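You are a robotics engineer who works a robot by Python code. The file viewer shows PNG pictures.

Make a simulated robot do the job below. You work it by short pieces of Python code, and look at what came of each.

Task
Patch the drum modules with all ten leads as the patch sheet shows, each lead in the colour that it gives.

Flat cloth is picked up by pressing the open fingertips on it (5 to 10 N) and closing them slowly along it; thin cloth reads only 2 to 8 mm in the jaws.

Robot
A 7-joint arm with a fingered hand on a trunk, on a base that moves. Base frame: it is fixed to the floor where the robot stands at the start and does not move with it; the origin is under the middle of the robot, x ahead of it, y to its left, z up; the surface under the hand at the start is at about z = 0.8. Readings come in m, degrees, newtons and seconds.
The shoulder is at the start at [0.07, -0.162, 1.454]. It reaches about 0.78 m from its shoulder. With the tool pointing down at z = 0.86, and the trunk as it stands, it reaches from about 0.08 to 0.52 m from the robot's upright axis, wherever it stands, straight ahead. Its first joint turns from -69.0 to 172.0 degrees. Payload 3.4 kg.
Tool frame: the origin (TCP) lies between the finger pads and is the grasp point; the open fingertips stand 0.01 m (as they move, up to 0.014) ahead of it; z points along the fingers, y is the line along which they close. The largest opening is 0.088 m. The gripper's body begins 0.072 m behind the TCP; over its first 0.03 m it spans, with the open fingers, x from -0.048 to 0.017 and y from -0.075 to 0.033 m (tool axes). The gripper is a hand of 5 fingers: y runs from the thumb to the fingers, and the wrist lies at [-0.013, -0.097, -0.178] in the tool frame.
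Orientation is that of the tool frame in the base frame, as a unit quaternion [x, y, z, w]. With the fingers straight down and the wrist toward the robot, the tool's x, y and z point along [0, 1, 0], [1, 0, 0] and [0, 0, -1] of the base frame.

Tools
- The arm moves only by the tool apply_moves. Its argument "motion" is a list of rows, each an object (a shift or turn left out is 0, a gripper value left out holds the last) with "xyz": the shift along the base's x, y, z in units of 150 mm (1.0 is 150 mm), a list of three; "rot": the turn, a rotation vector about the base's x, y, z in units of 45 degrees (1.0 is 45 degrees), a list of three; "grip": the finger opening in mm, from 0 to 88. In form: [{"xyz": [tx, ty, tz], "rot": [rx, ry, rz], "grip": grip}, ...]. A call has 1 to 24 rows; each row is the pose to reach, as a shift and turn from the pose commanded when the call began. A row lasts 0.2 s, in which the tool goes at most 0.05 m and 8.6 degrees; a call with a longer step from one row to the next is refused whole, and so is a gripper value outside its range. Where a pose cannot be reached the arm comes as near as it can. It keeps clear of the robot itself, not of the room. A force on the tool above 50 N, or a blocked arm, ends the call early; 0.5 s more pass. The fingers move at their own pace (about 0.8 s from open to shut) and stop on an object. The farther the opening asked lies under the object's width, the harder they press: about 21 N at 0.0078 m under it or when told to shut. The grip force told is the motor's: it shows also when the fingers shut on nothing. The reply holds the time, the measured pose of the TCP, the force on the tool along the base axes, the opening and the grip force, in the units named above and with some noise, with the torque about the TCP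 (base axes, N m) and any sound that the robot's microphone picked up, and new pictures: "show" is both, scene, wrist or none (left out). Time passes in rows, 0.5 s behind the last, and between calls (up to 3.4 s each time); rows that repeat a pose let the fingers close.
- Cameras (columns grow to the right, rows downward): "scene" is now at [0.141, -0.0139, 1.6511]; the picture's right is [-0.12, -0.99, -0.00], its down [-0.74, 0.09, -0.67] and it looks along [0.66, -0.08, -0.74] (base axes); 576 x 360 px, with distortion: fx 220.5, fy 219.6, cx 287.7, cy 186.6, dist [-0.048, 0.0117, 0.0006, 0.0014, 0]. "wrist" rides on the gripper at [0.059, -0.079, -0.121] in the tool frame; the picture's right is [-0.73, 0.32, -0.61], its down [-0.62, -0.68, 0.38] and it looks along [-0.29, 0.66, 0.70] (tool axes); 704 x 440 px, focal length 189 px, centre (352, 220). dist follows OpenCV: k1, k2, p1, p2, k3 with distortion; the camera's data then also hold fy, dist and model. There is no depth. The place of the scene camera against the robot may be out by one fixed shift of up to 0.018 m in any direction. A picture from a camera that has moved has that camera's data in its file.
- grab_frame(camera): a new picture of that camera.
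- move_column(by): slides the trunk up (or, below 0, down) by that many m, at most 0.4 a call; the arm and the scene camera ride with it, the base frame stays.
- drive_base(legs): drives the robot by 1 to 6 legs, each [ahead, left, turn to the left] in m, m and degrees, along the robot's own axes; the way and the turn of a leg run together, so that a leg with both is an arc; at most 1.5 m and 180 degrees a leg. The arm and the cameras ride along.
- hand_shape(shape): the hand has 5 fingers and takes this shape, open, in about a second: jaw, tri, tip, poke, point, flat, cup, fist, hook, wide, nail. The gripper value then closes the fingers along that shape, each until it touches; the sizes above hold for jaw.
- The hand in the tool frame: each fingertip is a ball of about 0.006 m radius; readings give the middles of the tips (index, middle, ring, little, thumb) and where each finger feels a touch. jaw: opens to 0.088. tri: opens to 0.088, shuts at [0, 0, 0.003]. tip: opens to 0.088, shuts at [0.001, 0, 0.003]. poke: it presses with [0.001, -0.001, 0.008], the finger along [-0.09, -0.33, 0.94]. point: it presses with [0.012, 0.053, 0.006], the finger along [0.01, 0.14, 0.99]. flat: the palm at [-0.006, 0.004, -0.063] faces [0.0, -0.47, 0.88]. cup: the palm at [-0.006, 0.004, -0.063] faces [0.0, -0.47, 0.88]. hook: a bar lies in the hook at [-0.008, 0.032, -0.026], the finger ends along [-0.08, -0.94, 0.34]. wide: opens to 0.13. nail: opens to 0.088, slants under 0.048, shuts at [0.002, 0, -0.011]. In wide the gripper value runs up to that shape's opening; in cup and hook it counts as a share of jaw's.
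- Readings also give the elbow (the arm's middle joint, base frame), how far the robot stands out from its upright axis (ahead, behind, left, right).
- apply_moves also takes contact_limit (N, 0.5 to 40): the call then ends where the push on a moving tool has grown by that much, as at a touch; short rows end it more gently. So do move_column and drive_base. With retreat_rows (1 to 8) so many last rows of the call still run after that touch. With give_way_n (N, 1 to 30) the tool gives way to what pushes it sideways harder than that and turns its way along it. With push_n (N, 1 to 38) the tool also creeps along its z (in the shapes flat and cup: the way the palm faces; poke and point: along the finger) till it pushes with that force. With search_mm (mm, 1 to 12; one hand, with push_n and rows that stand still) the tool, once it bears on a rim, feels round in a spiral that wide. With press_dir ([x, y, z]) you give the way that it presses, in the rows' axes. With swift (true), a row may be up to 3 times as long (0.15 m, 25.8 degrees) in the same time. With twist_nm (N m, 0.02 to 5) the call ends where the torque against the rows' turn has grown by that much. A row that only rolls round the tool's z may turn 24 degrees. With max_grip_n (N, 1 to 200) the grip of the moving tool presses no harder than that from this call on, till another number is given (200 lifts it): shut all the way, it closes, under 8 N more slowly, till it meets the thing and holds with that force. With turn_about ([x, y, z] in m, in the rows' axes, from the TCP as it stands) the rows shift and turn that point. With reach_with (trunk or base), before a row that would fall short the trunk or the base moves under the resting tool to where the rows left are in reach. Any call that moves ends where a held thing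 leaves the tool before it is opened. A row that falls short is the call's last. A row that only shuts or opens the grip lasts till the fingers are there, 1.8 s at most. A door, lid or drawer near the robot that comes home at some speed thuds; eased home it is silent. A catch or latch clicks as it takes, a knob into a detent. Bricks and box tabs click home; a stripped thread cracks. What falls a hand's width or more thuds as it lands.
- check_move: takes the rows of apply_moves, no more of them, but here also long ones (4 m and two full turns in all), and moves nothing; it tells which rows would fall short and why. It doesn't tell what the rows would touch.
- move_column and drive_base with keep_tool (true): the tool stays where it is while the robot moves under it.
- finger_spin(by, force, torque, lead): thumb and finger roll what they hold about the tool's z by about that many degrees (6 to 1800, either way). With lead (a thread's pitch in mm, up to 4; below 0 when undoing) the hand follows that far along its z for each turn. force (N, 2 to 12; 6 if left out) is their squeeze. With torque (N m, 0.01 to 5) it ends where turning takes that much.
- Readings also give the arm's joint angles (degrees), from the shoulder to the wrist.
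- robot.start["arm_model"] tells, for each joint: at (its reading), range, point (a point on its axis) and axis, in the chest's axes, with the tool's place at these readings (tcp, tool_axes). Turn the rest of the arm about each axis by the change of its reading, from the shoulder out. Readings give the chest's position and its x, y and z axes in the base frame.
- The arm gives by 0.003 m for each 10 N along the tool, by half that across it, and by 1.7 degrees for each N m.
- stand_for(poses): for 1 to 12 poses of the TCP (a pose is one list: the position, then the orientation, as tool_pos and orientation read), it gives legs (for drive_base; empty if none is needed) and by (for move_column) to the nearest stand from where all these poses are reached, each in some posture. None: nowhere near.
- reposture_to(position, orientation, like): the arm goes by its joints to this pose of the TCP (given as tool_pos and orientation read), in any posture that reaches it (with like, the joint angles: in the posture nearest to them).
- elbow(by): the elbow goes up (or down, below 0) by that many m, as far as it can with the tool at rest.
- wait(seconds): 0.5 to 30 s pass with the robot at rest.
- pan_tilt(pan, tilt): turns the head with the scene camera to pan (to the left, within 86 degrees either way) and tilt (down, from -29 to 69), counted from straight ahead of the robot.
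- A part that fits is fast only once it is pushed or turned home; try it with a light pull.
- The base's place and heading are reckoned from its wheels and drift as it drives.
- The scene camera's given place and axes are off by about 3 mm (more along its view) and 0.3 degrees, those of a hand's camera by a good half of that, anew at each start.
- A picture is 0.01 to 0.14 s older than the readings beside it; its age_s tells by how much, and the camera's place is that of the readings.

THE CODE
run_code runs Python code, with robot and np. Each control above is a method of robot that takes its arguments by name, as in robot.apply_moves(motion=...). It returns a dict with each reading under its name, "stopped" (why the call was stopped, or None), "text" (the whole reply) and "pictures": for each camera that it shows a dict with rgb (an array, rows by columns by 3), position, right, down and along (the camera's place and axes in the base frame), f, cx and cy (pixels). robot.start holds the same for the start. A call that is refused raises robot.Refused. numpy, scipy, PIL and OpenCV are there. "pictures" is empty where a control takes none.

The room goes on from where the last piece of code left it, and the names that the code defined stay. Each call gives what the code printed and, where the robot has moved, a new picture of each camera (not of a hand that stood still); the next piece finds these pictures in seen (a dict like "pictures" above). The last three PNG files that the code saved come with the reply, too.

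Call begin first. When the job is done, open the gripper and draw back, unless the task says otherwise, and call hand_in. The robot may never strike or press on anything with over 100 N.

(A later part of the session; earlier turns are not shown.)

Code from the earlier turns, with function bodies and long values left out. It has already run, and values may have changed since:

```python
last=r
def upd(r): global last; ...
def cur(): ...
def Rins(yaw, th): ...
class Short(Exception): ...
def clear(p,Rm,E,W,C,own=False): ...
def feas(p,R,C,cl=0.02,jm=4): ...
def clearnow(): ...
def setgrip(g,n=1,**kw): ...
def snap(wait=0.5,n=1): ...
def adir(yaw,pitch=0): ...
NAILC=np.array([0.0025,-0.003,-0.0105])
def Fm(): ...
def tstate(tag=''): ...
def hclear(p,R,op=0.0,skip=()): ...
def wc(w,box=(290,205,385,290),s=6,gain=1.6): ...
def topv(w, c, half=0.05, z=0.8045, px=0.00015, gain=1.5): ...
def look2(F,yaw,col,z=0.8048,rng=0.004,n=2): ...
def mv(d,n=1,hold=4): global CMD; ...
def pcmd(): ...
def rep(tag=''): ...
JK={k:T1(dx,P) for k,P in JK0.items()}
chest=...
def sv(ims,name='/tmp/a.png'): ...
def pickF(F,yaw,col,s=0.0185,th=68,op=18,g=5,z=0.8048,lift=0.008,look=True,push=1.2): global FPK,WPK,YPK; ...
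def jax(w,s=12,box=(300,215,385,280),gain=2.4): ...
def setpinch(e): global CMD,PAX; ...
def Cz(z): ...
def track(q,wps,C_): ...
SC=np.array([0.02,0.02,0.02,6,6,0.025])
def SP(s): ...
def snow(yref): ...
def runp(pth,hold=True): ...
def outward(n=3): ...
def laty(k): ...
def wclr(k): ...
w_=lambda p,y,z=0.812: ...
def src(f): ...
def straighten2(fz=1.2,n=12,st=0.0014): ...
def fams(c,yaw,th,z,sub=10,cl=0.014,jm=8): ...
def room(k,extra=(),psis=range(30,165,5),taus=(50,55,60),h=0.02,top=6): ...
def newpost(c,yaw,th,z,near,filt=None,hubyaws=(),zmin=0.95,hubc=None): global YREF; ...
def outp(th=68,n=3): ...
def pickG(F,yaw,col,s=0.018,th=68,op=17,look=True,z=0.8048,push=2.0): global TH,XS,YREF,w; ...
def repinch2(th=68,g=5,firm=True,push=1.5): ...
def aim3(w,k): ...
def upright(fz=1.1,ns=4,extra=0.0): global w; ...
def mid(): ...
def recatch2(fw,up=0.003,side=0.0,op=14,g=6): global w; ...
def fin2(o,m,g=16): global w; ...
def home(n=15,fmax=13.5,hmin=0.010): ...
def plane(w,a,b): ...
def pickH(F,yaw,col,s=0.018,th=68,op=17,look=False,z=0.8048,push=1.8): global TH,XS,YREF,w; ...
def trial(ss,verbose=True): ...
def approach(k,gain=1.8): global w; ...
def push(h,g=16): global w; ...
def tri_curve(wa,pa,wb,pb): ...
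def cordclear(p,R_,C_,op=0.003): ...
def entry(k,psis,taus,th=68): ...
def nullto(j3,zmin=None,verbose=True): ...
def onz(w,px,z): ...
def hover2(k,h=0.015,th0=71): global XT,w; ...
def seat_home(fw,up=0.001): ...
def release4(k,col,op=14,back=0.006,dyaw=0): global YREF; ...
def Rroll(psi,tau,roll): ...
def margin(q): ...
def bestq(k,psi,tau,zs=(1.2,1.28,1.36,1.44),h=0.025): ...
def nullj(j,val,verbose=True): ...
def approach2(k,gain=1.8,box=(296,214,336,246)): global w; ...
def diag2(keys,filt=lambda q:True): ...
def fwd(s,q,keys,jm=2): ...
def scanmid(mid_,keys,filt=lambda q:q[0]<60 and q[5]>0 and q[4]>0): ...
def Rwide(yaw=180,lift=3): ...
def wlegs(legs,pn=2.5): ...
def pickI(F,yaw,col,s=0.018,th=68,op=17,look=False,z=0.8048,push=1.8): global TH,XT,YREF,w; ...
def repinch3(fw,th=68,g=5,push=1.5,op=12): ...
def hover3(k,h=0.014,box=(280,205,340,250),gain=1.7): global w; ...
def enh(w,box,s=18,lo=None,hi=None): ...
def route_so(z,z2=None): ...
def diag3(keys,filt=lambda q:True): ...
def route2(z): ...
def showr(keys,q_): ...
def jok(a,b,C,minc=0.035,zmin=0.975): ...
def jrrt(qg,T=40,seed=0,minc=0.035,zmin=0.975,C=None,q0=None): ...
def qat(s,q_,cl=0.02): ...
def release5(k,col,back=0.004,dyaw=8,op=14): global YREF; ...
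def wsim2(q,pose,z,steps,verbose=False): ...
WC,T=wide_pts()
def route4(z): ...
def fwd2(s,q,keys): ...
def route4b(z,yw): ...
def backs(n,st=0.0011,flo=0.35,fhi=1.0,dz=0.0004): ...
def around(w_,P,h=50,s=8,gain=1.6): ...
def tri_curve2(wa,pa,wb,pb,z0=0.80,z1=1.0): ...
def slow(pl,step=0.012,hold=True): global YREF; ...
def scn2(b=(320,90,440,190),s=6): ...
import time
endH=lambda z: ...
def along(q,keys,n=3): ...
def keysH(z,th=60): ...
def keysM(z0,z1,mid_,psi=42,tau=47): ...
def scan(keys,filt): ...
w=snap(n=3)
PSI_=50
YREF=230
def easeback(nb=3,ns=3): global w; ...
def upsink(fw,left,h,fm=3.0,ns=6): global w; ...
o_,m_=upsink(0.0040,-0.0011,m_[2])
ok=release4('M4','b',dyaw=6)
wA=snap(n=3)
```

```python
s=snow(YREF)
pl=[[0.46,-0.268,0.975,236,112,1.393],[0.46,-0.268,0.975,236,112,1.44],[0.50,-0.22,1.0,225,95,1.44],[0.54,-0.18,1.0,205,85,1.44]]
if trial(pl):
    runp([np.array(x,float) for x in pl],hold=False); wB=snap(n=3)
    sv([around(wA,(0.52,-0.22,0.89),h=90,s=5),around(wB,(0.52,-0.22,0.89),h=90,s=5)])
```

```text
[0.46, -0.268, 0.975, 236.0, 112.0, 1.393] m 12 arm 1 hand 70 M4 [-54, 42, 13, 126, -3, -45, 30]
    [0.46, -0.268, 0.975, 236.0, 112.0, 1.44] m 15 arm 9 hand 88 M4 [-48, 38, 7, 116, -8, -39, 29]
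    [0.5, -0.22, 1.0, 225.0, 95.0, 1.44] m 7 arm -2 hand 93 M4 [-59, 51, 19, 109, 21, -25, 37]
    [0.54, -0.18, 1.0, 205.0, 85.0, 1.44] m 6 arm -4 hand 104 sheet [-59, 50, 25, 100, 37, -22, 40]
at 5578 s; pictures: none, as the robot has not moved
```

```python
Q,E=feas(*cur(),chest(),cl=0.012,jm=6); print([(np.round(np.degrees(q)).astype(int).tolist(),np.round(e,2).tolist()) for q,e in list(zip(Q,E))[::3] if abs(np.degrees(q[4]))<90])
print('WC',WC,'T',np.round(T,3).tolist())
def arc(p0,h0,legs):
    p=np.array(p0,float); h=h0; out=[]
    for L,hd in legs:
        p=p+adir((h+hd)/2)[:2]*L; h=hd; out.append((p.copy(),h))
    return out
p0=np.array([0.734,-0.286]); legs=[(0.025,258),(0.03,240),(0.03,225),(0.04,215),(0.04,215),(0.03,225)]
AR=arc(p0,270,legs); print([(np.round(p,3).tolist(),h) for p,h in AR])
for z in (1.44,1.36,1.28):
    k0=w_(p0,180,0.85); Q,E=feas(*k0,Cz(z),cl=0.016,jm=6); sel=[]
    for q in Q:
        if all(np.abs(q-o).max()>np.radians(20) for o in sel): sel.append(q)
    for q in sel:
        MM,CC,HH,DD,q2=wsim2(q,k0,z,[w_(p0,180,0.81)]+[w_(p,h-90,0.81) for p,h in AR])
        if MM>4 and CC>0.01: print(z,np.round(np.degrees(q)).astype(int).tolist(),'m %.0f arm %.0f hand %.0f d %.3f'%(MM,CC*1000,HH*1000,DD),np.round(np.degrees(q2)).astype(int).tolist())
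```

```text
[([151, 107, 140, 122, -27, -63, 80], [0.67, -0.31, 1.29]), ([51, 75, -132, 122, -26, -74, 102], [0.59, -0.25, 1.31]), ([-2, 78, -72, 122, -27, -67, 89], [0.64, -0.29, 1.3]), ([-36, 70, -30, 122, -26, -61, 75], [0.68, -0.33, 1.28]), ([-46, 59, -12, 122, -24, -55, 60], [0.71, -0.38, 1.26]), ([-48, 47, -1, 122, -20, -50, 44], [0.72, -0.43, 1.23]), ([-47, 35, 7, 122, -13, -46, 26], [0.71, -0.48, 1.2]), ([-45, 23, 15, 122, -5, -44, 6], [0.7, -0.53, 1.17]), ([-41, 12, 23, 122, 4, -44, -14], [0.66, -0.57, 1.15])]
WC [-0.0019  0.0701 -0.0115] T [[0.005, 0.07, -0.012], [-0.009, 0.07, -0.011], [-0.023, 0.072, -0.014], [-0.038, 0.065, -0.03], [0.0, -0.071, -0.013]]
[([0.731, -0.311], 258), ([0.721, -0.339], 240), ([0.702, -0.363], 225), ([0.672, -0.388], 215), ([0.639, -0.411], 215), ([0.616, -0.431], 225)]
at 5578 s; pictures: none, as the robot has not moved
```

```python
legs=[(0.02,256),(0.02,238),(0.03,218),(0.04,205),(0.04,205),(0.03,220)]
AR=arc(p0,270,legs); print([(np.round(p,3).tolist(),h) for p,h in AR])
for z in (1.44,1.36,1.28,1.2):
    k0=w_(p0,180,0.85); Q,E=feas(*k0,Cz(z),cl=0.016,jm=6); sel=[]
    for q in Q:
        if all(np.abs(q-o).max()>np.radians(30) for o in sel): sel.append(q)
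    print(z,len(sel))
    for q in sel:
        steps=[w_(p0,180,0.81)]+[w_(p,h-90,0.81) for p,h in AR]; n=0; qq=q; pose=k0
        for s in steps:
            MM,CC,HH,DD,q2=wsim2(qq,pose,z,[s])
            if MM<3 or CC<0.008: break
            n+=1; qq=q2; pose=s
        if n>=3: print('  ',np.round(np.degrees(q)).astype(int).tolist(),'legs',n-1,'m %.0f arm %.0f'%(MM,CC*1000),np.round(np.degrees(qq)).astype(int).tolist())
```

```text
[([0.732, -0.306], 256), ([0.724, -0.324], 238), ([0.704, -0.347], 218), ([0.67, -0.367], 205), ([0.633, -0.384], 205), ([0.608, -0.4], 220)]
1.44 0
1.36 0
1.28 0
1.2 0
at 5578 s; pictures: none, as the robot has not moved
```

```python
WTH=100; CAND=[]
for z in (1.44,1.36,1.28,1.2):
    k0=w_(p0,180,0.85); Q,E=feas(*k0,Cz(z),cl=0.014,jm=6); sel=[]
    for q in Q:
        if all(np.abs(q-o).max()>np.radians(30) for o in sel): sel.append(q)
    print(z,len(sel),'hand',round(wclr(w_(p0,180,0.81))*1000))
    for q in sel:
        steps=[w_(p0,180,0.81)]+[w_(p,h-90,0.81) for p,h in AR]; n=0; qq=q; pose=k0; m_=99; c_=1
        for s in steps:
            MM,CC,HH,DD,q2=wsim2(qq,pose,z,[s])
            if MM<3 or CC<0.008: break
            n+=1; qq=q2; pose=s; m_=min(m_,MM); c_=min(c_,CC)
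        if n>=4: print('  ',np.round(np.degrees(q)).astype(int).tolist(),'legs',n-1,'m %.0f arm %.0f d %.3f'%(m_,c_*1000,DD),np.round(np.degrees(qq)).astype(int).tolist()); CAND.append((z,q))
```

```text
1.44 12 hand 15
   [143, 124, 120, 74, -41, -52, 165] legs 5 m 4 arm 27 d 0.461 [162, 140, 132, 82, 16, -77, 163]
   [9, 51, -140, 74, -18, -68, -162] legs 6 m 9 arm 27 d 0.461 [28, 35, -132, 85, 36, -65, -157]
   [-37, 56, -60, 74, -41, -52, 165] legs 4 m 5 arm 27 d 0.469 [-26, 39, -34, 80, 12, -73, 154]
1.36 9 hand 15
   [127, 111, 129, 97, -38, -61, 165] legs 3 m 7 arm 18 d 0.397 [144, 121, 136, 103, 10, -74, 164]
   [-53, 69, -51, 97, -38, -61, 165] legs 3 m 5 arm 17 d 0.397 [-43, 53, -31, 103, 7, -76, 156]
1.28 1 hand 15
1.2 1 hand 15
at 5578 s; pictures: none, as the robot has not moved
```

```python
Py=np.array([0.734,-0.284,0.807])
for z in (1.44,1.38,1.30,1.2,1.1):
    for th in (70,85,100):
        s_,F_=fams(Py,90,th,z,cl=0.012,jm=6); print(z,th,'hand',hclear(*SP(s_),0.009),[np.round(np.degrees(q)).astype(int).tolist() for q in F_])
```

```text
1.44 70 hand (0.0128, 'table') [[163, 132, 119, 52, 17, -45, -156], [-27, 16, 30, 52, 157, 43, -34], [-9, 3, 78, 52, 139, 29, -71], [10, 7, 123, 52, 144, 13, -123], [16, 44, -140, 52, -141, 31, 63], [-2, 50, -95, 52, -153, 40, 40], [-29, 21, 17, 52, -16, -45, 156], [-11, 4, 74, 52, -40, -30, 113], [8, 6, 118, 52, -39, -14, 65], [16, 12, 140, 52, -6, -9, 9], [16, 44, -140, 52, 39, -31, -117], [-2, 50, -95, 52, 27, -40, -140], [-22, 45, -48, 52, 12, -46, -163]]
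1.44 85 hand (0.0171, 'wall') [[163, 130, 127, 50, -142, 43, -8], [-15, 12, 57, 50, 156, 49, -72], [5, 8, 104, 50, 128, 34, -101], [17, 48, -135, 50, -114, 21, 22], [-2, 53, -88, 50, -130, 35, 4], [-21, 47, -41, 50, -147, 45, -14], [-26, 25, 18, 50, 1, -53, 133], [-12, 10, 65, 50, -29, -47, 102], [9, 10, 113, 50, -56, -30, 74], [17, 48, -135, 50, 66, -21, -158], [-23, 46, -35, 50, 30, -47, 164]]
1.44 100 hand (0.0171, 'wall') [[-8, 19, 59, 37, 155, 57, -84], [8, 18, 107, 37, 113, 44, -100], [17, 45, -140, 37, -49, 24, -47], [2, 50, -91, 37, -94, 37, -39], [-14, 46, -41, 37, -127, 49, -46], [-18, 31, 15, 37, 12, -59, 116], [-7, 19, 64, 37, -28, -57, 94], [9, 18, 111, 37, -71, -43, 79], [17, 45, -140, 37, 131, -24, 133], [2, 50, -91, 37, 86, -37, 141], [-14, 46, -41, 37, 53, -49, 134]]
1.38 70 hand (0.0128, 'table') [[162, 117, 111, 76, 18, -53, -144], [-1, -5, 95, 76, 153, 36, -106], [26, 57, -141, 76, -154, 42, 69], [-41, 18, 26, 76, -11, -57, 146], [-1, -5, 95, 76, -27, -36, 74], [19, 4, 129, 76, -15, -26, 26], [26, 57, -141, 76, 26, -42, -111], [-6, 64, -89, 76, 21, -50, -136], [-36, 56, -37, 76, 13, -56, -160]]
1.38 85 hand (0.0171, 'wall') [[164, 114, 113, 74, -141, 46, 9], [-6, 1, 82, 74, 150, 56, -101], [24, 10, 131, 74, 136, 31, -145], [27, 62, -136, 74, -136, 30, 37], [-3, 67, -88, 74, -139, 41, 16], [-32, 61, -41, 74, -146, 51, -1], [-37, 22, 28, 74, 2, -67, 127], [-6, 1, 82, 74, -30, -56, 79], [24, 10, 131, 74, -44, -31, 35], [27, 62, -136, 74, 44, -30, -143], [-3, 67, -88, 74, 41, -41, -164]]
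1.38 100 hand (0.0171, 'wall') [[160, 116, 128, 66, -120, 50, -26], [160, 116, 128, 66, 60, -50, 154], [-13, 10, 66, 66, 157, 73, -96], [17, 10, 114, 66, 121, 50, -125], [29, 62, -137, 66, -93, 25, -14], [3, 67, -91, 66, -109, 39, -20], [-25, 62, -44, 66, -123, 53, -28], [-37, 42, 5, 66, -150, 71, -50], [-15, 12, 62, 66, -20, -74, 86], [14, 9, 110, 66, -56, -53, 57], [29, 62, -137, 66, 87, -25, 166], [3, 67, -91, 66, 71, -39, 160], [-25, 62, -44, 66, 57, -53, 152], [-37, 42, 5, 66, 30, -71, 130]]
1.3 70 hand (0.0128, 'table') [[152, 102, 117, 98, 18, -58, -138], [-49, 14, 36, 98, -6, -69, 135], [2, -9, 100, 98, -19, -51, 59], [30, 6, 133, 98, -11, -41, 10], [33, 75, -138, 98, 19, -53, -119], [-12, 79, -83, 98, 18, -57, -133], [-50, 73, -35, 98, 16, -61, -147]]
1.3 85 hand (0.0171, 'wall') [[145, 99, 128, 96, -143, 49, 17], [145, 99, 128, 96, 37, -49, -163], [0, -3, 92, 96, 152, 68, -120], [35, 81, -132, 96, -143, 42, 31], [-12, 83, -78, 96, -143, 47, 22], [-56, 76, -24, 96, -144, 54, 9], [0, -3, 92, 96, -28, -68, 60], [36, 13, 134, 96, -36, -41, 12], [35, 81, -132, 96, 37, -42, -149], [-12, 83, -78, 96, 37, -47, -158]]
1.3 100 hand (0.0171, 'wall') [[155, 97, 121, 89, -118, 46, -13], [9, 4, 98, 89, 136, 73, -131], [45, 81, -139, 89, -113, 36, -6], [1, 83, -88, 89, -116, 43, -11], [-41, 80, -39, 89, -119, 50, -16], [9, 4, 98, 89, -44, -73, 49], [-41, 80, -39, 89, 61, -50, 164]]
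1.2 70 hand (0.0128, 'table') [[-52, 99, -51, 119, 14, -57, -120], [4, 97, -101, 119, 16, -59, -130], [1, -7, 99, 119, -16, -73, 53], [37, 9, 130, 119, -16, -60, 5], [113, 78, 140, 119, 13, -56, -114]]
1.2 85 hand (0.0171, 'wall') [[-59, 107, -47, 115, -152, 37, 46], [4, 101, -95, 115, -144, 47, 23], [50, 106, -131, 115, -142, 55, 10], [-59, 107, -47, 115, 28, -37, -134], [4, 101, -95, 115, 36, -47, -157], [22, 3, 110, 115, 145, 74, -153], [55, 24, 134, 115, 144, 47, 166], [113, 70, 138, 115, -156, 35, 53], [22, 3, 110, 115, -35, -74, 27], [58, 27, 136, 115, -34, -44, -20], [113, 70, 138, 115, 24, -35, -127]]
1.2 100 hand (0.0171, 'wall') [[-55, 109, -47, 108, -117, 27, 4], [-2, 102, -85, 108, -116, 43, -9], [46, 105, -122, 108, -118, 54, -17], [32, 103, -112, 108, 63, -51, 165], [28, 10, 109, 108, 126, 74, -159], [81, 45, 141, 108, 132, 14, 141], [105, 63, 141, 108, -127, 16, 22], [161, 77, 108, 108, -116, 39, -7], [28, 10, 109, 108, -54, -74, 21], [81, 45, 141, 108, -48, -14, -39], [105, 63, 141, 108, 53, -16, -158]]
1.1 70 hand (0.0128, 'table') [[-58, 122, -64, 134, -3, -51, -91], [-6, 117, -95, 134, 13, -54, -128], [54, 24, 124, 134, 154, 71, 165], [50, 22, 123, 134, -26, -73, -10], [87, 44, 127, 134, -17, -56, -56], [137, 61, 107, 134, 3, -51, -104]]
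1.1 85 hand (0.0171, 'wall') [[-27, 122, -79, 129, -154, 33, 41], [20, 122, -102, 129, -136, 50, 6], [-55, 127, -67, 129, 0, -28, -101], [-11, 121, -86, 129, 35, -38, -153], [62, 27, 118, 129, 133, 60, 163], [102, 45, 119, 129, 154, 33, 116], [153, 58, 101, 129, -154, 33, 41], [46, 19, 113, 129, -46, -74, -3], [92, 41, 121, 129, -35, -38, -50], [125, 53, 113, 129, 0, -28, -101]]
1.1 100 hand (0.0171, 'wall') [[-53, 129, -66, 121, -139, 9, 30], [-5, 121, -84, 121, -109, 38, -17], [40, 123, -105, 121, -112, 64, -29], [-59, 131, -64, 121, 11, -7, -118], [-13, 122, -81, 121, 71, -33, 166], [33, 122, -102, 121, 69, -59, 153], [79, 33, 117, 121, 109, 40, 164], [116, 47, 117, 121, 154, 7, 101], [127, 51, 114, 121, -139, 9, 30], [46, 20, 107, 121, -65, -74, 1], [106, 44, 118, 121, -60, -14, -41], [121, 49, 116, 121, 11, -7, -118]]
at 5578 s; pictures: none, as the robot has not moved
```

```python
upd(robot.elbow(by=-0.025)); print(last['joint angles'],clearnow())
pl=[[0.456,-0.268,0.96,236,116,1.393],[0.456,-0.268,0.96,236,116,1.44],[0.47,-0.26,0.995,228,106,1.44],[0.54,-0.22,1.0,190,90,1.44],[0.62,-0.23,0.98,140,78,1.44],[0.70,-0.27,0.90,105,76,1.44],[0.728,-0.284,0.85,90,76,1.44],[0.734,-0.284,0.807,90,76,1.44]]
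print(trial(pl))
```

```text
[-46.4, 27.7, 11.9, 122.1, -8.6, -44.7, 14.4] 0.031900000000000095
    [0.456, -0.268, 0.96, 236.0, 116.0, 1.393] m 18 arm 21 hand 67 M4 [-48, 30, 14, 124, -4, -45, 15]
    [0.456, -0.268, 0.96, 236.0, 116.0, 1.44] m 20 arm 30 hand 73 M4 [-44, 27, 10, 114, -9, -38, 15]
    [0.47, -0.26, 0.995, 228.0, 106.0, 1.44] m 17 arm 17 hand 82 M4 [-49, 32, 17, 120, 7, -43, 20]
    [0.54, -0.22, 1.0, 190.0, 90.0, 1.44] m 17 arm 17 hand 109 M4 [-47, 23, 34, 113, 19, -48, 35]
    [0.62, -0.23, 0.98, 140.0, 78.0, 1.44] m 20 arm -9 hand 116 wall [-34, 2, 51, 109, 3, -57, 60]
    [0.7, -0.27, 0.9, 105.0, 76.0, 1.44] m 18 arm -33 hand 52 wall [-21, -4, 66, 89, -17, -51, 82]
    [0.728, -0.284, 0.85, 90.0, 76.0, 1.44] m 19 arm -30 hand 27 wall [-13, -1, 72, 71, -28, -47, 96]
    [0.734, -0.284, 0.807, 90.0, 76.0, 1.44] m 23 arm -2 hand 16 table [-11, 5, 73, 52, -36, -36, 105]
False
at 5579 s; pictures: scene, wrist
```

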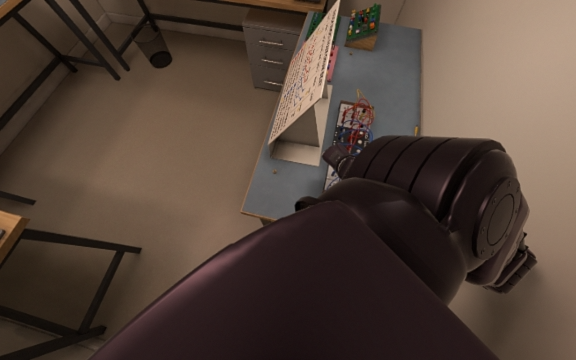

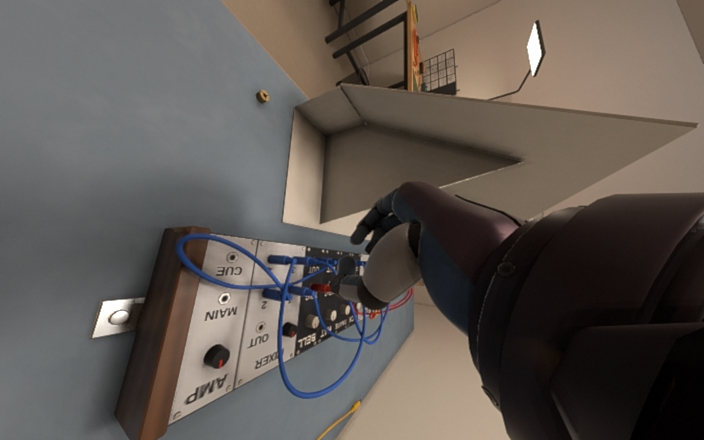

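```python
runp([np.array(x,float) for x in pl[:4]],hold=False); wB=snap(n=3)
sv([around(wA,(0.52,-0.22,0.89),h=90,s=5),around(wB,(0.52,-0.22,0.89),h=90,s=5)])
KY=[snow(YREF).tolist()]+pl[4:]+[[0.72,-0.29,0.83,95,76,1.44],[0.66,-0.34,0.85,110,76,1.44],[0.62,-0.38,0.85,118,76,1.44],[0.66,-0.35,0.807,120,76,1.44]]
SCN=scan(KY,lambda d:True)
```

```text
[0.46, -0.27, 0.96, 236.0, 116.0, 1.39] w 14.9 f 0.2 [-48, 30, 14, 125, -4, -46, 15] 0.023
   [0.46, -0.27, 0.96, 236.0, 116.0, 1.44] w 14.9 f 0.0 [-44, 27, 10, 114, -8, -39, 14] 0.039
   elbow by -0.039 -> [0.6815, -0.5508, 1.2046]
   [0.47, -0.26, 1.0, 228.0, 106.0, 1.44] w 14.9 f 0.0 [-42, 19, 25, 119, 16, -46, -3] 0.050
   [0.54, -0.22, 1.0, 190.0, 90.0, 1.44] w 14.9 f 0.0 [-38, 13, 43, 114, 23, -54, 17] 0.073
at 5586 s; pictures: scene, wrist, a.png
```

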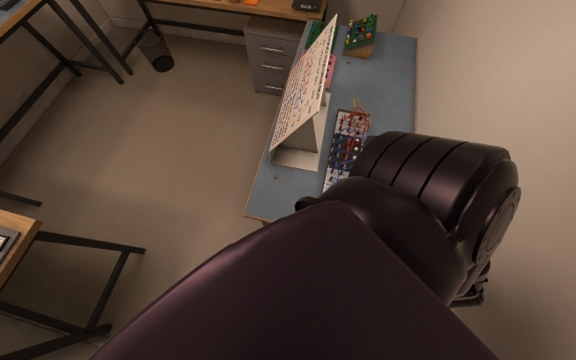

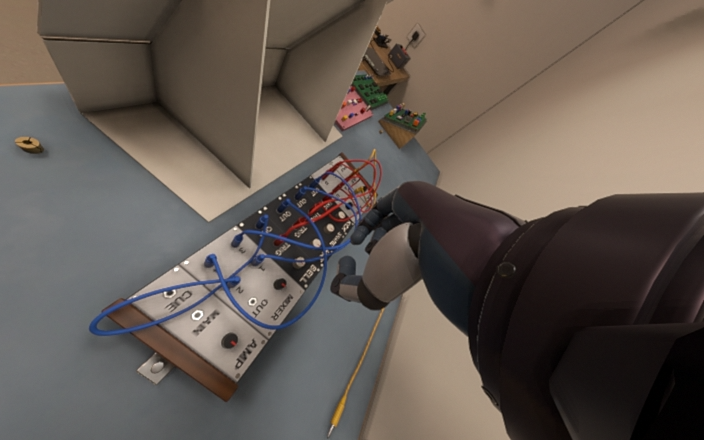

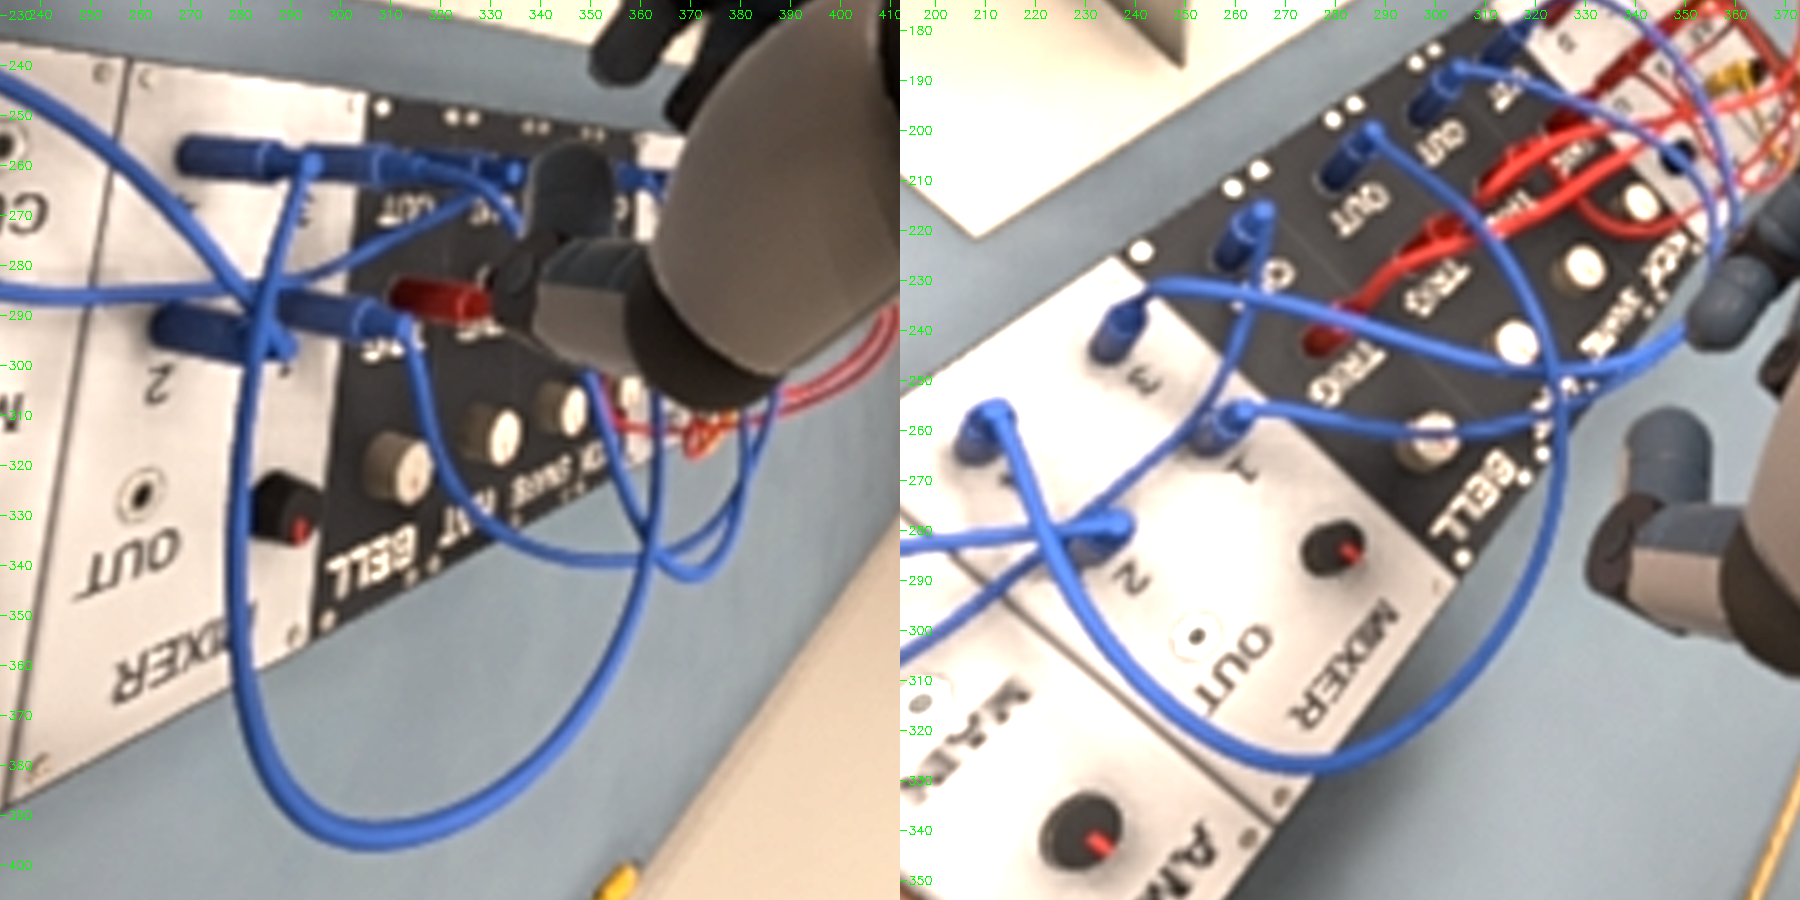

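```python
pa=[(294,260),(288,275),(283,295),(280,320),(279,345),(281,370),(290,388),(305,394),(325,389),(345,372),(358,352),(362,330),(363,308)]
pb=[(212,256),(218,272),(226,289),(236,305),(250,319),(265,326.5),(280,327),(296,319),(311,303),(321,284),(325,262),(322,243),(314,226),(302,212),(288,200)]
CL=tri_curve2(wA,pa,wB,pb,0.86,0.97); print(np.round(CL,3).tolist())
pa2=[(289,296),(275,280),(262,265),(248,253),(232,243),(210,235),(190,236),(181,245),(188,262),(205,275),(230,284),(260,286),(290,283)]
room('MO',taus=(40,45,50,55),psis=range(60,230,5)); room('MO',extra=('MAIN',),taus=(40,45,50,55),psis=range(60,230,5)); room('MAIN',extra=('MO',),taus=(40,45,50,55),psis=range(0,180,5)); room('MAIN',taus=(40,45,50,55),psis=range(0,180,5))
for psi in (100,115,130,145):
    R2=Rins(psi,47); print(psi,[cordclear(JK['MO']+[0,0,h]+adir(psi)*fw-R2.apply(NAILC),R2,CL) for h,fw in ((0.05,0.008),(0.03,0.008),(0.016,0))])
```

```text
[[0.462, -0.259, 0.878], [0.476, -0.265, 0.879], [0.492, -0.272, 0.883], [0.51, -0.278, 0.89], [0.526, -0.28, 0.895], [0.543, -0.278, 0.898], [0.555, -0.273, 0.905], [0.553, -0.274, 0.92], [0.565, -0.243, 0.916], [0.561, -0.219, 0.921], [0.55, -0.201, 0.925], [0.499, -0.287, 0.967], [0.515, -0.17, 0.914]]
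MO () 100/40:4M2 105/40:6M2 110/40:7M2 115/40:9M2 120/40:11M2 125/45:13M2 130/40:13knob 135/40:11knob 140/55:10knob 145/40:8knob 150/40:7knob 155/40:6knob 160/40:5knob 165/40:5knob 170/40:5knob 175/40:5knob 180/40:5knob 185/40:5knob 190/40:6knob 195/40:7knob 200/40:8knob 205/40:10knob 210/40:12knob 215/40:11M1 220/40:10M1 225/40:8M1
MO ('MAIN',) 110/40:4MAIN 115/40:5MAIN 120/40:6MAIN 125/40:8MAIN 130/40:10MAIN 135/40:11knob 140/55:10knob 145/40:8knob 150/40:7knob 155/40:6knob 160/40:5knob 165/40:5knob 170/40:5knob 175/40:5knob 180/40:5knob 185/40:5knob 190/40:6knob 195/40:7knob 200/40:8knob 205/40:10knob 210/40:12knob 215/40:11M1 220/40:10M1 225/40:8M1
MAIN ('MO',) 0/40:4M4 5/40:5M4 10/40:6M4 15/40:7M4 20/40:8M4 25/40:9M4 30/40:11M4 35/40:14M4 40/40:15case 45/40:15case 50/40:15case 55/40:15case 60/40:14knob 65/40:12knob 70/40:11knob 75/40:9knob 80/40:8knob 85/40:7knob 90/40:7knob 95/40:7knob 100/40:7knob 105/40:7knob 110/40:8knob 115/40:9knob 120/40:10knob 125/40:12knob 130/40:13knob 135/40:14MO 140/40:13MO 145/45:12MO 150/55:10MO 155/50:7MO 160/40:4MO 175/40:4MO
MAIN () 0/40:4M4 5/40:5M4 10/40:6M4 15/40:7M4 20/40:8M4 25/40:9M4 30/40:11M4 35/40:14M4 40/40:15case 45/40:15case 50/40:15case 55/40:15case 60/40:14knob 65/40:12knob 70/40:11knob 75/40:9knob 80/40:8knob 85/40:7knob 90/40:7knob 95/40:7knob 100/40:7knob 105/40:7knob 110/40:8knob 115/40:9knob 120/40:10knob 125/40:12knob 130/40:13knob 135/40:15knob 140/40:15case 145/40:15M2 150/50:14M2 155/55:12M2 160/40:9M2 165/40:7M2 170/50:6M2 175/40:4M2
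100 [(-6, [-38, 15, -61], [0.51, -0.268, 0.958]), (-6, [8, 31, -30], [0.496, -0.273, 0.885]), (-6, [-7, 26, -34], [0.5, -0.274, 0.886])]
115 [(-8, [-38, 16, -56], [0.51, -0.268, 0.958]), (-3, [7, 27, -25], [0.504, -0.276, 0.887]), (-3, [-7, 21, -33], [0.511, -0.278, 0.89])]
130 [(-8, [2, -40, -38], [0.565, -0.245, 0.916]), (-1, [-7, 21, -33], [0.514, -0.278, 0.891]), (-3, [-22, 21, -35], [0.514, -0.278, 0.891])]
145 [(-8, [2, -42, -43], [0.564, -0.235, 0.918]), (-3, [-8, 16, -32], [0.521, -0.279, 0.893]), (-4, [-22, 21, -35], [0.517, -0.279, 0.892])]
at 5586 s; pictures: none, as the robot has not moved
```

```python
def scan2(keys,filt=lambda d:True,step=2):
    s0=np.array(keys[0],float); Q,E=feas(*SP(s0),Cz(s0[5]),cl=0.014,jm=6); out=[]
    for q0,e in list(zip(Q,E))[::step]:
        if not filt(np.degrees(q0)): continue
        q=q0; s=s0; Mm=99; CA=1; j6=99
        for t in keys[1:]:
            t=np.array(t,float); m_=max(2,int(np.ceil(np.abs((t-s)/(SC*[0.5,0.5,0.5,0.8,0.8,1])).max())))
            for i in range(1,m_+1):
                x=s+(t-s)*i/m_; m,cl,q=track(q,[SP(x)],Cz(x[5])); Mm=min(Mm,m); CA=min(CA,cl); j6=min(j6,abs(np.degrees(q[5])))
                if Mm<0 or CA<0: break
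            s=t
            if Mm<0 or CA<0: break
        if Mm>3 and CA>0.010: print('  ',np.round(np.degrees(q0)).astype(int).tolist(),'m %.0f arm %.0f j6 %.0f'%(Mm,CA*1000,j6),np.round(np.degrees(q)).astype(int).tolist()); out.append((Mm,CA,q0))
    return out
t0=time.time()
for z in (1.44,):
    KY=[[0.734,-0.284,0.807,90,76,z],[0.73,-0.285,0.84,90,76,z],[0.68,-0.33,0.84,105,76,z],[0.63,-0.385,0.84,115,76,z],[0.66,-0.355,0.83,120,76,z],[0.66,-0.355,0.807,120,76,z]]
    SCN=scan2(KY)
print(time.time()-t0)
```

```text
0.011208772659301758
at 5586 s; pictures: none, as the robot has not moved
```

```python
def scan2(keys,filt=lambda d:True,step=2,cl0=0.011):
    s0=np.array(keys[0],float); Q,E=feas(*SP(s0),Cz(s0[5]),cl=cl0,jm=6); out=[]; print('starts',len(Q))
    for q0,e in list(zip(Q,E))[::step]:
        if not filt(np.degrees(q0)): continue
        q=q0; s=s0; Mm=99; CA=1; j6=99
        for t in keys[1:]:
            t=np.array(t,float); m_=max(2,int(np.ceil(np.abs((t-s)/(SC*[0.5,0.5,0.5,0.8,0.8,1])).max())))
            for i in range(1,m_+1):
                x=s+(t-s)*i/m_; m,cl,q=track(q,[SP(x)],Cz(x[5])); Mm=min(Mm,m); CA=min(CA,cl); j6=min(j6,abs(np.degrees(q[5])))
                if Mm<0 or CA<0: break
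            s=t
            if Mm<0 or CA<0: break
        if Mm>3 and CA>0.009: print('  ',np.round(np.degrees(q0)).astype(int).tolist(),'m %.0f arm %.0f j6 %.0f'%(Mm,CA*1000,j6),np.round(np.degrees(q)).astype(int).tolist()); out.append((Mm,CA,q0))
    return out
t0=time.time(); SCN=scan2(KY); print(time.time()-t0); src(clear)
```

```text
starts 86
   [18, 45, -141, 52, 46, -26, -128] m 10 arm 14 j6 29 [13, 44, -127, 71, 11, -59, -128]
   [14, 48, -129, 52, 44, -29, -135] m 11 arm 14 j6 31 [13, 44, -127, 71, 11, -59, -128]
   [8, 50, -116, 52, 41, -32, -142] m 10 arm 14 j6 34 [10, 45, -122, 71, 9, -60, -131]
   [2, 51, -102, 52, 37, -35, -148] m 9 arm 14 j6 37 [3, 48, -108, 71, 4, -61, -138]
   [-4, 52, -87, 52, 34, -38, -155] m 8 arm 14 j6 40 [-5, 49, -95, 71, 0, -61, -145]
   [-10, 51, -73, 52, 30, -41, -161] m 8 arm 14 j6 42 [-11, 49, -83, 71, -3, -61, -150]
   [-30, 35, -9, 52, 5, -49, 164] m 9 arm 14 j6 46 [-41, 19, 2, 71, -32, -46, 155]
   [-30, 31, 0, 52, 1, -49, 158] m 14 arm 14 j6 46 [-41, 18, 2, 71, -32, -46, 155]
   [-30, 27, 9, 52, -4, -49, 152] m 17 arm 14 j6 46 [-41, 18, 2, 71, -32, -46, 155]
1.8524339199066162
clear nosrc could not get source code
at 5586 s; pictures: none, as the robot has not moved
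```

```python
mid1=[0.62,-0.15,0.99,150,80,1.44]
if trial([mid1]):
    runp([np.array(mid1,float)],hold=False)
    for via_ in ([[0.67,-0.20,0.92,115,76,1.44]],[[0.66,-0.14,0.90,110,76,1.44]]):
        SCN=scan2([snow(YREF).tolist()]+via_+[[0.722,-0.28,0.845,92,76,1.44],[0.734,-0.284,0.807,90,76,1.44]],lambda d:abs(d[4])<100 and d[5]<0,step=1,cl0=0.014)
```

```text
[0.62, -0.15, 0.99, 150.0, 80.0, 1.44] m 23 arm 28 hand 115 wall [-22, 12, 59, 97, 11, -58, 38]
   [0.62, -0.15, 0.99, 150.0, 80.0, 1.44] w 14.9 f 0.1 [-24, 13, 57, 97, 12, -57, 41] 0.119
starts 36
   [-14, 8, 66, 96, 10, -60, 27] m 20 arm 13 j6 27 [2, 5, 101, 52, -45, -27, 84]
   [-11, 7, 70, 96, 9, -60, 22] m 20 arm 13 j6 25 [5, 5, 107, 52, -47, -25, 79]
   [-8, 6, 73, 96, 8, -61, 18] m 20 arm 13 j6 22 [7, 6, 112, 52, -48, -22, 74]
   [-4, 5, 76, 96, 7, -61, 13] m 20 arm 13 j6 20 [9, 7, 118, 52, -48, -20, 68]
   [-1, 4, 80, 96, 7, -62, 9] m 21 arm 13 j6 18 [12, 9, 124, 52, -48, -18, 61]
   [2, 4, 83, 96, 6, -62, 4] m 18 arm 13 j6 16 [14, 10, 129, 52, -46, -16, 55]
   [6, 3, 86, 96, 5, -63, 0] m 14 arm 13 j6 14 [15, 11, 133, 52, -45, -14, 48]
   [9, 3, 90, 96, 4, -63, -5] m 11 arm 13 j6 13 [16, 13, 136, 52, -42, -13, 43]
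   [13, 3, 93, 96, 3, -63, -9] m 8 arm 13 j6 12 [17, 13, 139, 52, -40, -12, 37]
   [16, 3, 97, 96, 2, -63, -14] m 6 arm 13 j6 11 [18, 14, 141, 52, -38, -11, 33]
   [20, 4, 100, 96, 1, -63, -18] m 4 arm 13 j6 10 [18, 15, 143, 52, -35, -10, 28]
   [-47, 35, 33, 96, 13, -49, 84] m 21 arm 13 j6 44 [-22, 13, 43, 52, -22, -44, 127]
   [-44, 32, 36, 96, 13, -50, 79] m 23 arm 11 j6 43 [-21, 11, 48, 52, -24, -43, 124]
starts 36
   [-20, 11, 60, 96, 11, -58, 36] m 21 arm 11 j6 32 [-4, 4, 88, 52, -41, -32, 94]
   [-17, 10, 63, 96, 11, -59, 31] m 21 arm 13 j6 30 [-2, 4, 93, 52, -43, -30, 90]
   [-14, 8, 66, 96, 10, -60, 27] m 21 arm 13 j6 28 [1, 4, 98, 52, -45, -28, 86]
   [-11, 7, 70, 96, 9, -60, 22] m 21 arm 13 j6 26 [3, 5, 103, 52, -46, -26, 82]
   [-8, 6, 73, 96, 8, -61, 18] m 22 arm 13 j6 24 [6, 6, 109, 52, -47, -24, 77]
   [-4, 5, 76, 96, 7, -61, 13] m 22 arm 13 j6 21 [8, 7, 114, 52, -48, -21, 72]
   [-1, 4, 80, 96, 7, -62, 9] m 21 arm 13 j6 19 [10, 8, 120, 52, -48, -19, 66]
   [2, 4, 83, 96, 6, -62, 4] m 21 arm 13 j6 17 [12, 9, 125, 52, -47, -17, 59]
   [6, 3, 86, 96, 5, -63, 0] m 17 arm 13 j6 15 [14, 11, 130, 52, -46, -15, 53]
   [9, 3, 90, 96, 4, -63, -5] m 13 arm 13 j6 14 [16, 12, 134, 52, -44, -14, 47]
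   [13, 3, 93, 96, 3, -63, -9] m 10 arm 13 j6 13 [16, 13, 137, 52, -42, -13, 42]
   [16, 3, 97, 96, 2, -63, -14] m 8 arm 13 j6 12 [17, 13, 139, 52, -40, -12, 38]
   [20, 4, 100, 96, 1, -63, -18] m 7 arm 13 j6 11 [18, 14, 140, 52, -39, -11, 35]
   [23, 5, 104, 96, 0, -63, -23] m 6 arm 13 j6 11 [18, 14, 141, 52, -38, -11, 33]
   [26, 6, 107, 96, -1, -63, -27] m 5 arm 13 j6 11 [18, 14, 142, 52, -37, -11, 32]
   [29, 7, 110, 96, -2, -63, -31] m 5 arm 13 j6 11 [18, 15, 142, 52, -36, -11, 30]
   [33, 8, 113, 96, -4, -63, -36] m 4 arm 13 j6 10 [18, 15, 143, 52, -35, -10, 28]
   [36, 9, 117, 96, -4, -63, -40] m 3 arm 13 j6 10 [19, 15, 144, 52, -34, -10, 26]
   [-47, 35, 33, 96, 13, -49, 84] m 22 arm 13 j6 45 [-23, 13, 41, 52, -21, -45, 129]
   [-44, 32, 36, 96, 13, -50, 79] m 24 arm 13 j6 44 [-22, 12, 45, 52, -23, -44, 125]
at 5589 s; pictures: scene, wrist
```

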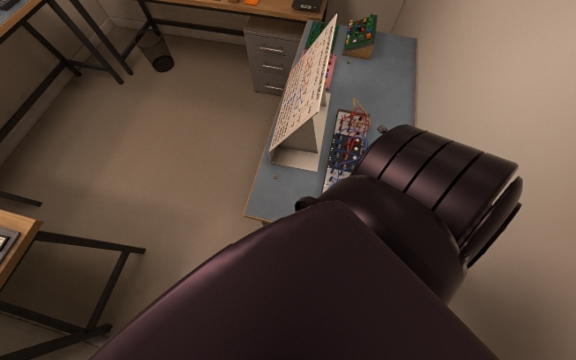

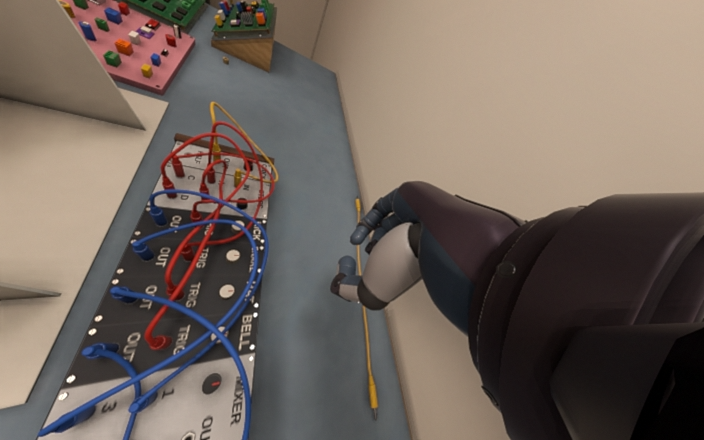

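```python
nullto(34)
pl=[[0.66,-0.14,0.90,110,76,1.44],[0.715,-0.275,0.845,92,76,1.44]]
if trial(pl):
    runp([np.array(x,float) for x in pl],hold=False); nullto(8); setgrip(19)
    pl=[[0.730,-0.295,0.832,90,76,1.44]]
    if trial(pl): slow(pl,hold=False,step=0.008)
    F,y_,rms,w=look2(np.array([0.734,-0.298,0.8048]),270,'y',rng=0.008); sv([IML,topv(w,(0.734,-0.285),half=0.05)])
```

```text
null 2 [-45.1, 32.1, 34.9, 96.9, 12.3, -50.3, 80.7] 0.029
    [0.66, -0.14, 0.9, 110.0, 76.0, 1.44] m 24 arm 32 hand 74 case [-20, 24, 38, 69, -9, -57, 104]
    [0.715, -0.275, 0.845, 92.0, 76.0, 1.44] m 24 arm 17 hand 40 wall [-27, 9, 44, 70, -18, -55, 120]
   [0.66, -0.14, 0.9, 110.0, 76.0, 1.44] w 14.9 f 0.0 [-20, 24, 38, 69, -9, -57, 104] 0.080
   [0.72, -0.28, 0.84, 92.0, 76.0, 1.44] w 14.9 f 0.0 [-27, 9, 44, 70, -19, -54, 120] 0.030
  null 2 [-37.8, 28.9, 9.8, 69.7, -1.5, -58.6, 152.4] 0.029
    [0.73, -0.295, 0.832, 90.0, 76.0, 1.44] m 19 arm 17 hand 25 wall [-37, 27, 10, 66, -2, -56, 153]
   [0.73, -0.295, 0.832, 90.0, 76.0, 1.44] w 18.8 f 0.1 F [ 0.7  0.3 -0.4] [-38, 27, 10, 66, -2, -56, 153] 0.017 
  plug [ 0.7344 -0.2901  0.8048] yaw 268.4 rms 0.19 | edge [-0.1  0.1] -1.0
at 5600 s; pictures: scene, wrist, a.png
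```

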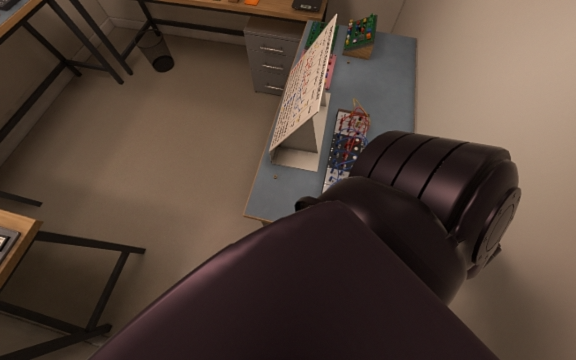

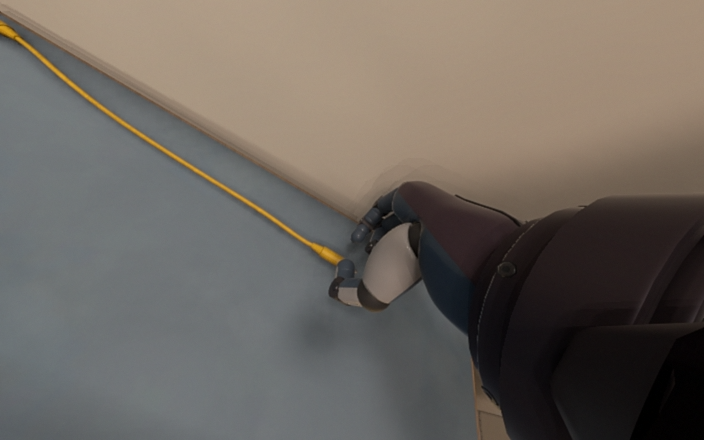

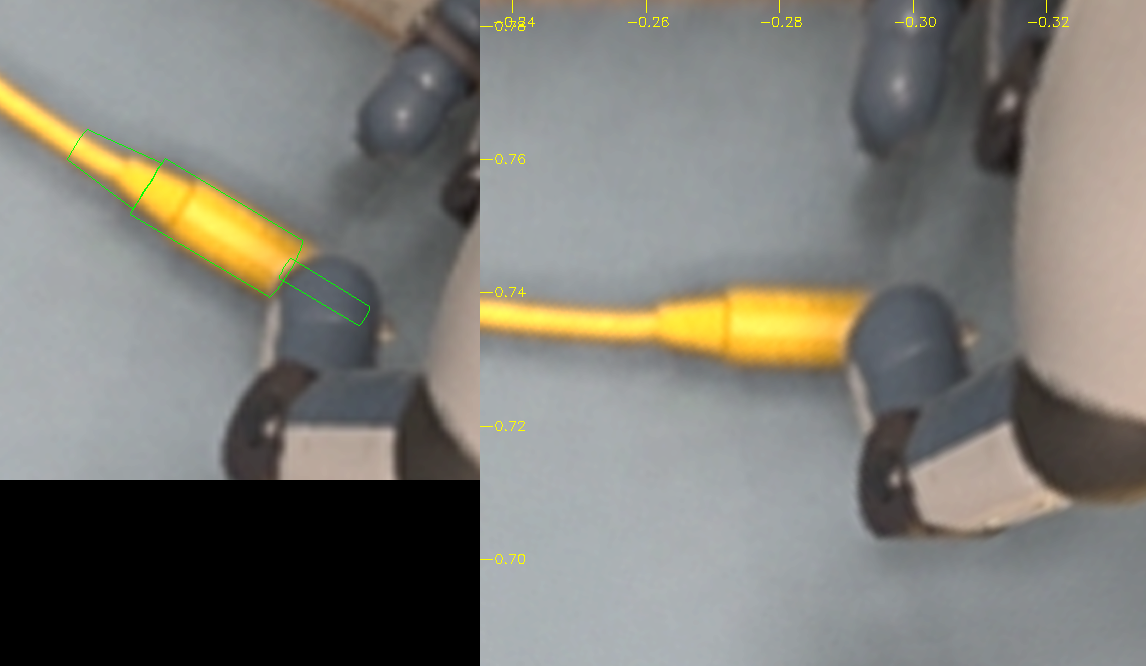

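```python
c=np.array([0.7343,-0.282,0.8048])
try:
    ok=pickF(c+adir(90)*0.018,90,'y',s=0.018,th=76,op=17,look=False,push=2.4); YREF=90
    print(ok,'outward',outp(76))
except Short as e: print('Short',e)
w=snap(n=2); sv([wc(w)]); print(last['joint angles'],clearnow())
```

```text
down -0.7  shut -0.7 w 5.7 f 3.2 Fz 1.6 sep 18.0 I[ 3.2  7.  -9.9] T[  1.2 -10.8 -11.8] t0[-1.5 -3.1  0.3] t4[1.5 3.8 0.6]
  lift w 5.2 f 2.9 Fz -0.2 sep 19.7 I[ 3.2  7.  -9.9] T[  1.9 -12.6 -11.7] t0[-0.1 -3.3  0.1] t4[0.3 6.1 0.2]
True outward 0.8653439012982506
[-31.8, 26.9, 9.4, 56.2, -3.4, -51.2, 152.4] 0.0154522049506969
at 5609 s; pictures: scene, wrist, a.png
```

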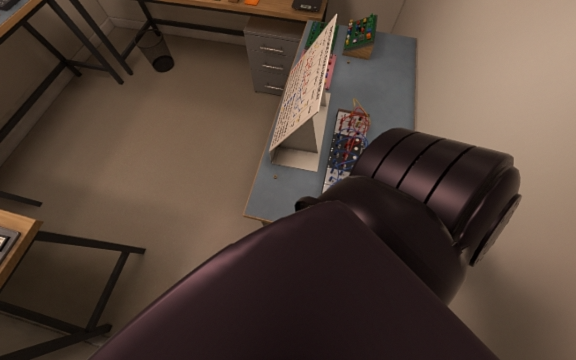

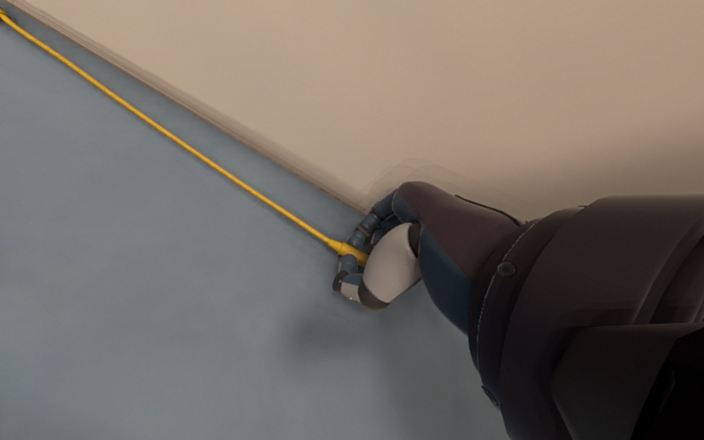

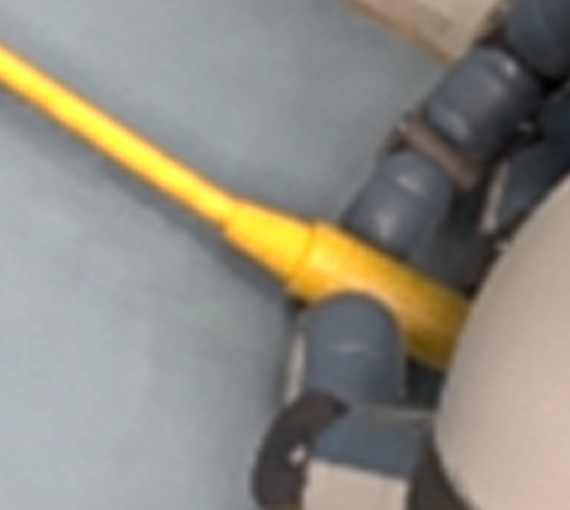

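```python
def trail(keys,root=np.array([0.762,0.037,0.8048]),L=0.298):
    r=root.copy(); s=snow(YREF); tip=r+np.array([0,0.03,0])
    for t in keys:
        t=np.array(t,float)
        for i in range(1,41):
            x=s+(t-s)*i/40; h=x[:3]+adir(x[3])*0.021; dz=h[2]-r[2]; Lh=np.sqrt(L*L-dz*dz); d=r[:2]-h[:2]; n=np.linalg.norm(d)
            if n>Lh: r[:2]=h[:2]+d/n*Lh; e=tip[:2]-r[:2]; tip[:2]=r[:2]+e/np.linalg.norm(e)*0.03
        s=t
    e=tip-r; return np.round(r[:2],3),round(np.degrees(np.arctan2(e[1],e[0])))
for ks in ([[0.725,-0.285,0.835,92,76,1.44],[0.65,-0.30,0.86,100,76,1.44],[0.61,-0.35,0.87,105,76,1.44],[0.60,-0.41,0.86,110,76,1.44]],
           [[0.725,-0.285,0.835,92,76,1.44],[0.64,-0.28,0.89,100,76,1.44],[0.58,-0.34,0.90,105,76,1.44],[0.60,-0.39,0.87,110,76,1.44],[0.64,-0.41,0.85,115,76,1.44]]):
    print(trial(ks),trail(ks))
```

```text
[0.725, -0.285, 0.835, 92.0, 76.0, 1.44] m 20 arm 18 hand 26 wall [-37, 28, 10, 66, -3, -56, 152]
    [0.65, -0.3, 0.86, 100.0, 76.0, 1.44] m 13 arm 30 hand 39 wall [-40, 25, 7, 85, -9, -68, 151]
    [0.61, -0.35, 0.87, 105.0, 76.0, 1.44] m 8 arm 41 hand 25 case [-43, 19, 4, 95, -18, -73, 151]
    [0.6, -0.41, 0.86, 110.0, 76.0, 1.44] m 9 arm 7 hand 34 case [-47, 10, 1, 96, -30, -69, 151]
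True (array([ 0.703, -0.119]), 67)
    [0.725, -0.285, 0.835, 92.0, 76.0, 1.44] m 20 arm 18 hand 26 wall [-37, 28, 10, 66, -3, -56, 152]
    [0.64, -0.28, 0.89, 100.0, 76.0, 1.44] m 7 arm 30 hand 39 wall [-41, 28, 9, 92, -5, -74, 148]
    [0.58, -0.34, 0.9, 105.0, 76.0, 1.44] m 0 arm 34 hand 44 case [-42, 16, 7, 104, -18, -81, 144]
    [0.6, -0.39, 0.87, 110.0, 76.0, 1.44] m 3 arm 6 hand 43 case [-46, 10, 6, 98, -28, -69, 146]
    [0.64, -0.41, 0.85, 115.0, 76.0, 1.44] m 15 arm 6 hand 59 table [-50, 10, 6, 90, -33, -57, 150]
False (array([ 0.7  , -0.105]), 66)
at 5609 s; pictures: none, as the robot has not moved
```

```python
O=JK['MO']
def keysO(p,hd,z,psi=128,tau=46,th=61): return [[p[0],p[1],0.807,hd,th,z],[p[0]-0.01,p[1]+0.01,0.88,hd+2,72,z],[0.60,-0.32,0.95,(hd+psi+180)/2,95,z],[O[0]+0.005,O[1],O[2]+0.115,psi+180,90+tau-10,z],[O[0],O[1],O[2]+0.055,psi+180,90+tau,z],[O[0],O[1],O[2]+0.016,psi+180,90+tau,z]]
t0=time.time()
for p,hd in (((0.655,-0.375),300),):
    for z in (1.20,1.27,1.34,1.41):
        print(p,hd,z,end=' '); scan2(keysO(p,hd,z),step=3,cl0=0.014)
print(time.time()-t0)
```

```text
(0.655, -0.375) 300 1.2 starts 9
   [-57, 99, -45, 92, 10, 49, 27] m 13 arm 41 j6 49 [8, 105, -100, 110, 62, 55, -66]
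(0.655, -0.375) 300 1.27 starts 13
   [150, 98, 124, 78, -14, 52, 45] m 12 arm 41 j6 43 [151, 88, 114, 98, 66, 58, -69]
   [-43, 80, -39, 78, -20, 53, 49] m 14 arm 41 j6 45 [-7, 92, -87, 98, 65, 57, -69]
(0.655, -0.375) 300 1.34 starts 33
   [162, 114, 119, 56, -24, 59, 48] m 11 arm 41 j6 40 [153, 103, 120, 82, 55, 52, -61]
   [9, 67, -108, 56, 6, 57, 33] m 16 arm 41 j6 35 [27, 76, -128, 82, 73, 65, -69]
   [-8, 67, -79, 56, -12, 58, 42] m 23 arm 41 j6 39 [0, 79, -94, 82, 64, 58, -66]
   [-22, 65, -52, 56, -29, 60, 51] m 16 arm 41 j6 40 [-23, 78, -65, 82, 57, 53, -62]
(0.655, -0.375) 300 1.41 starts 0
1.9550387859344482
at 5609 s; pictures: none, as the robot has not moved
```

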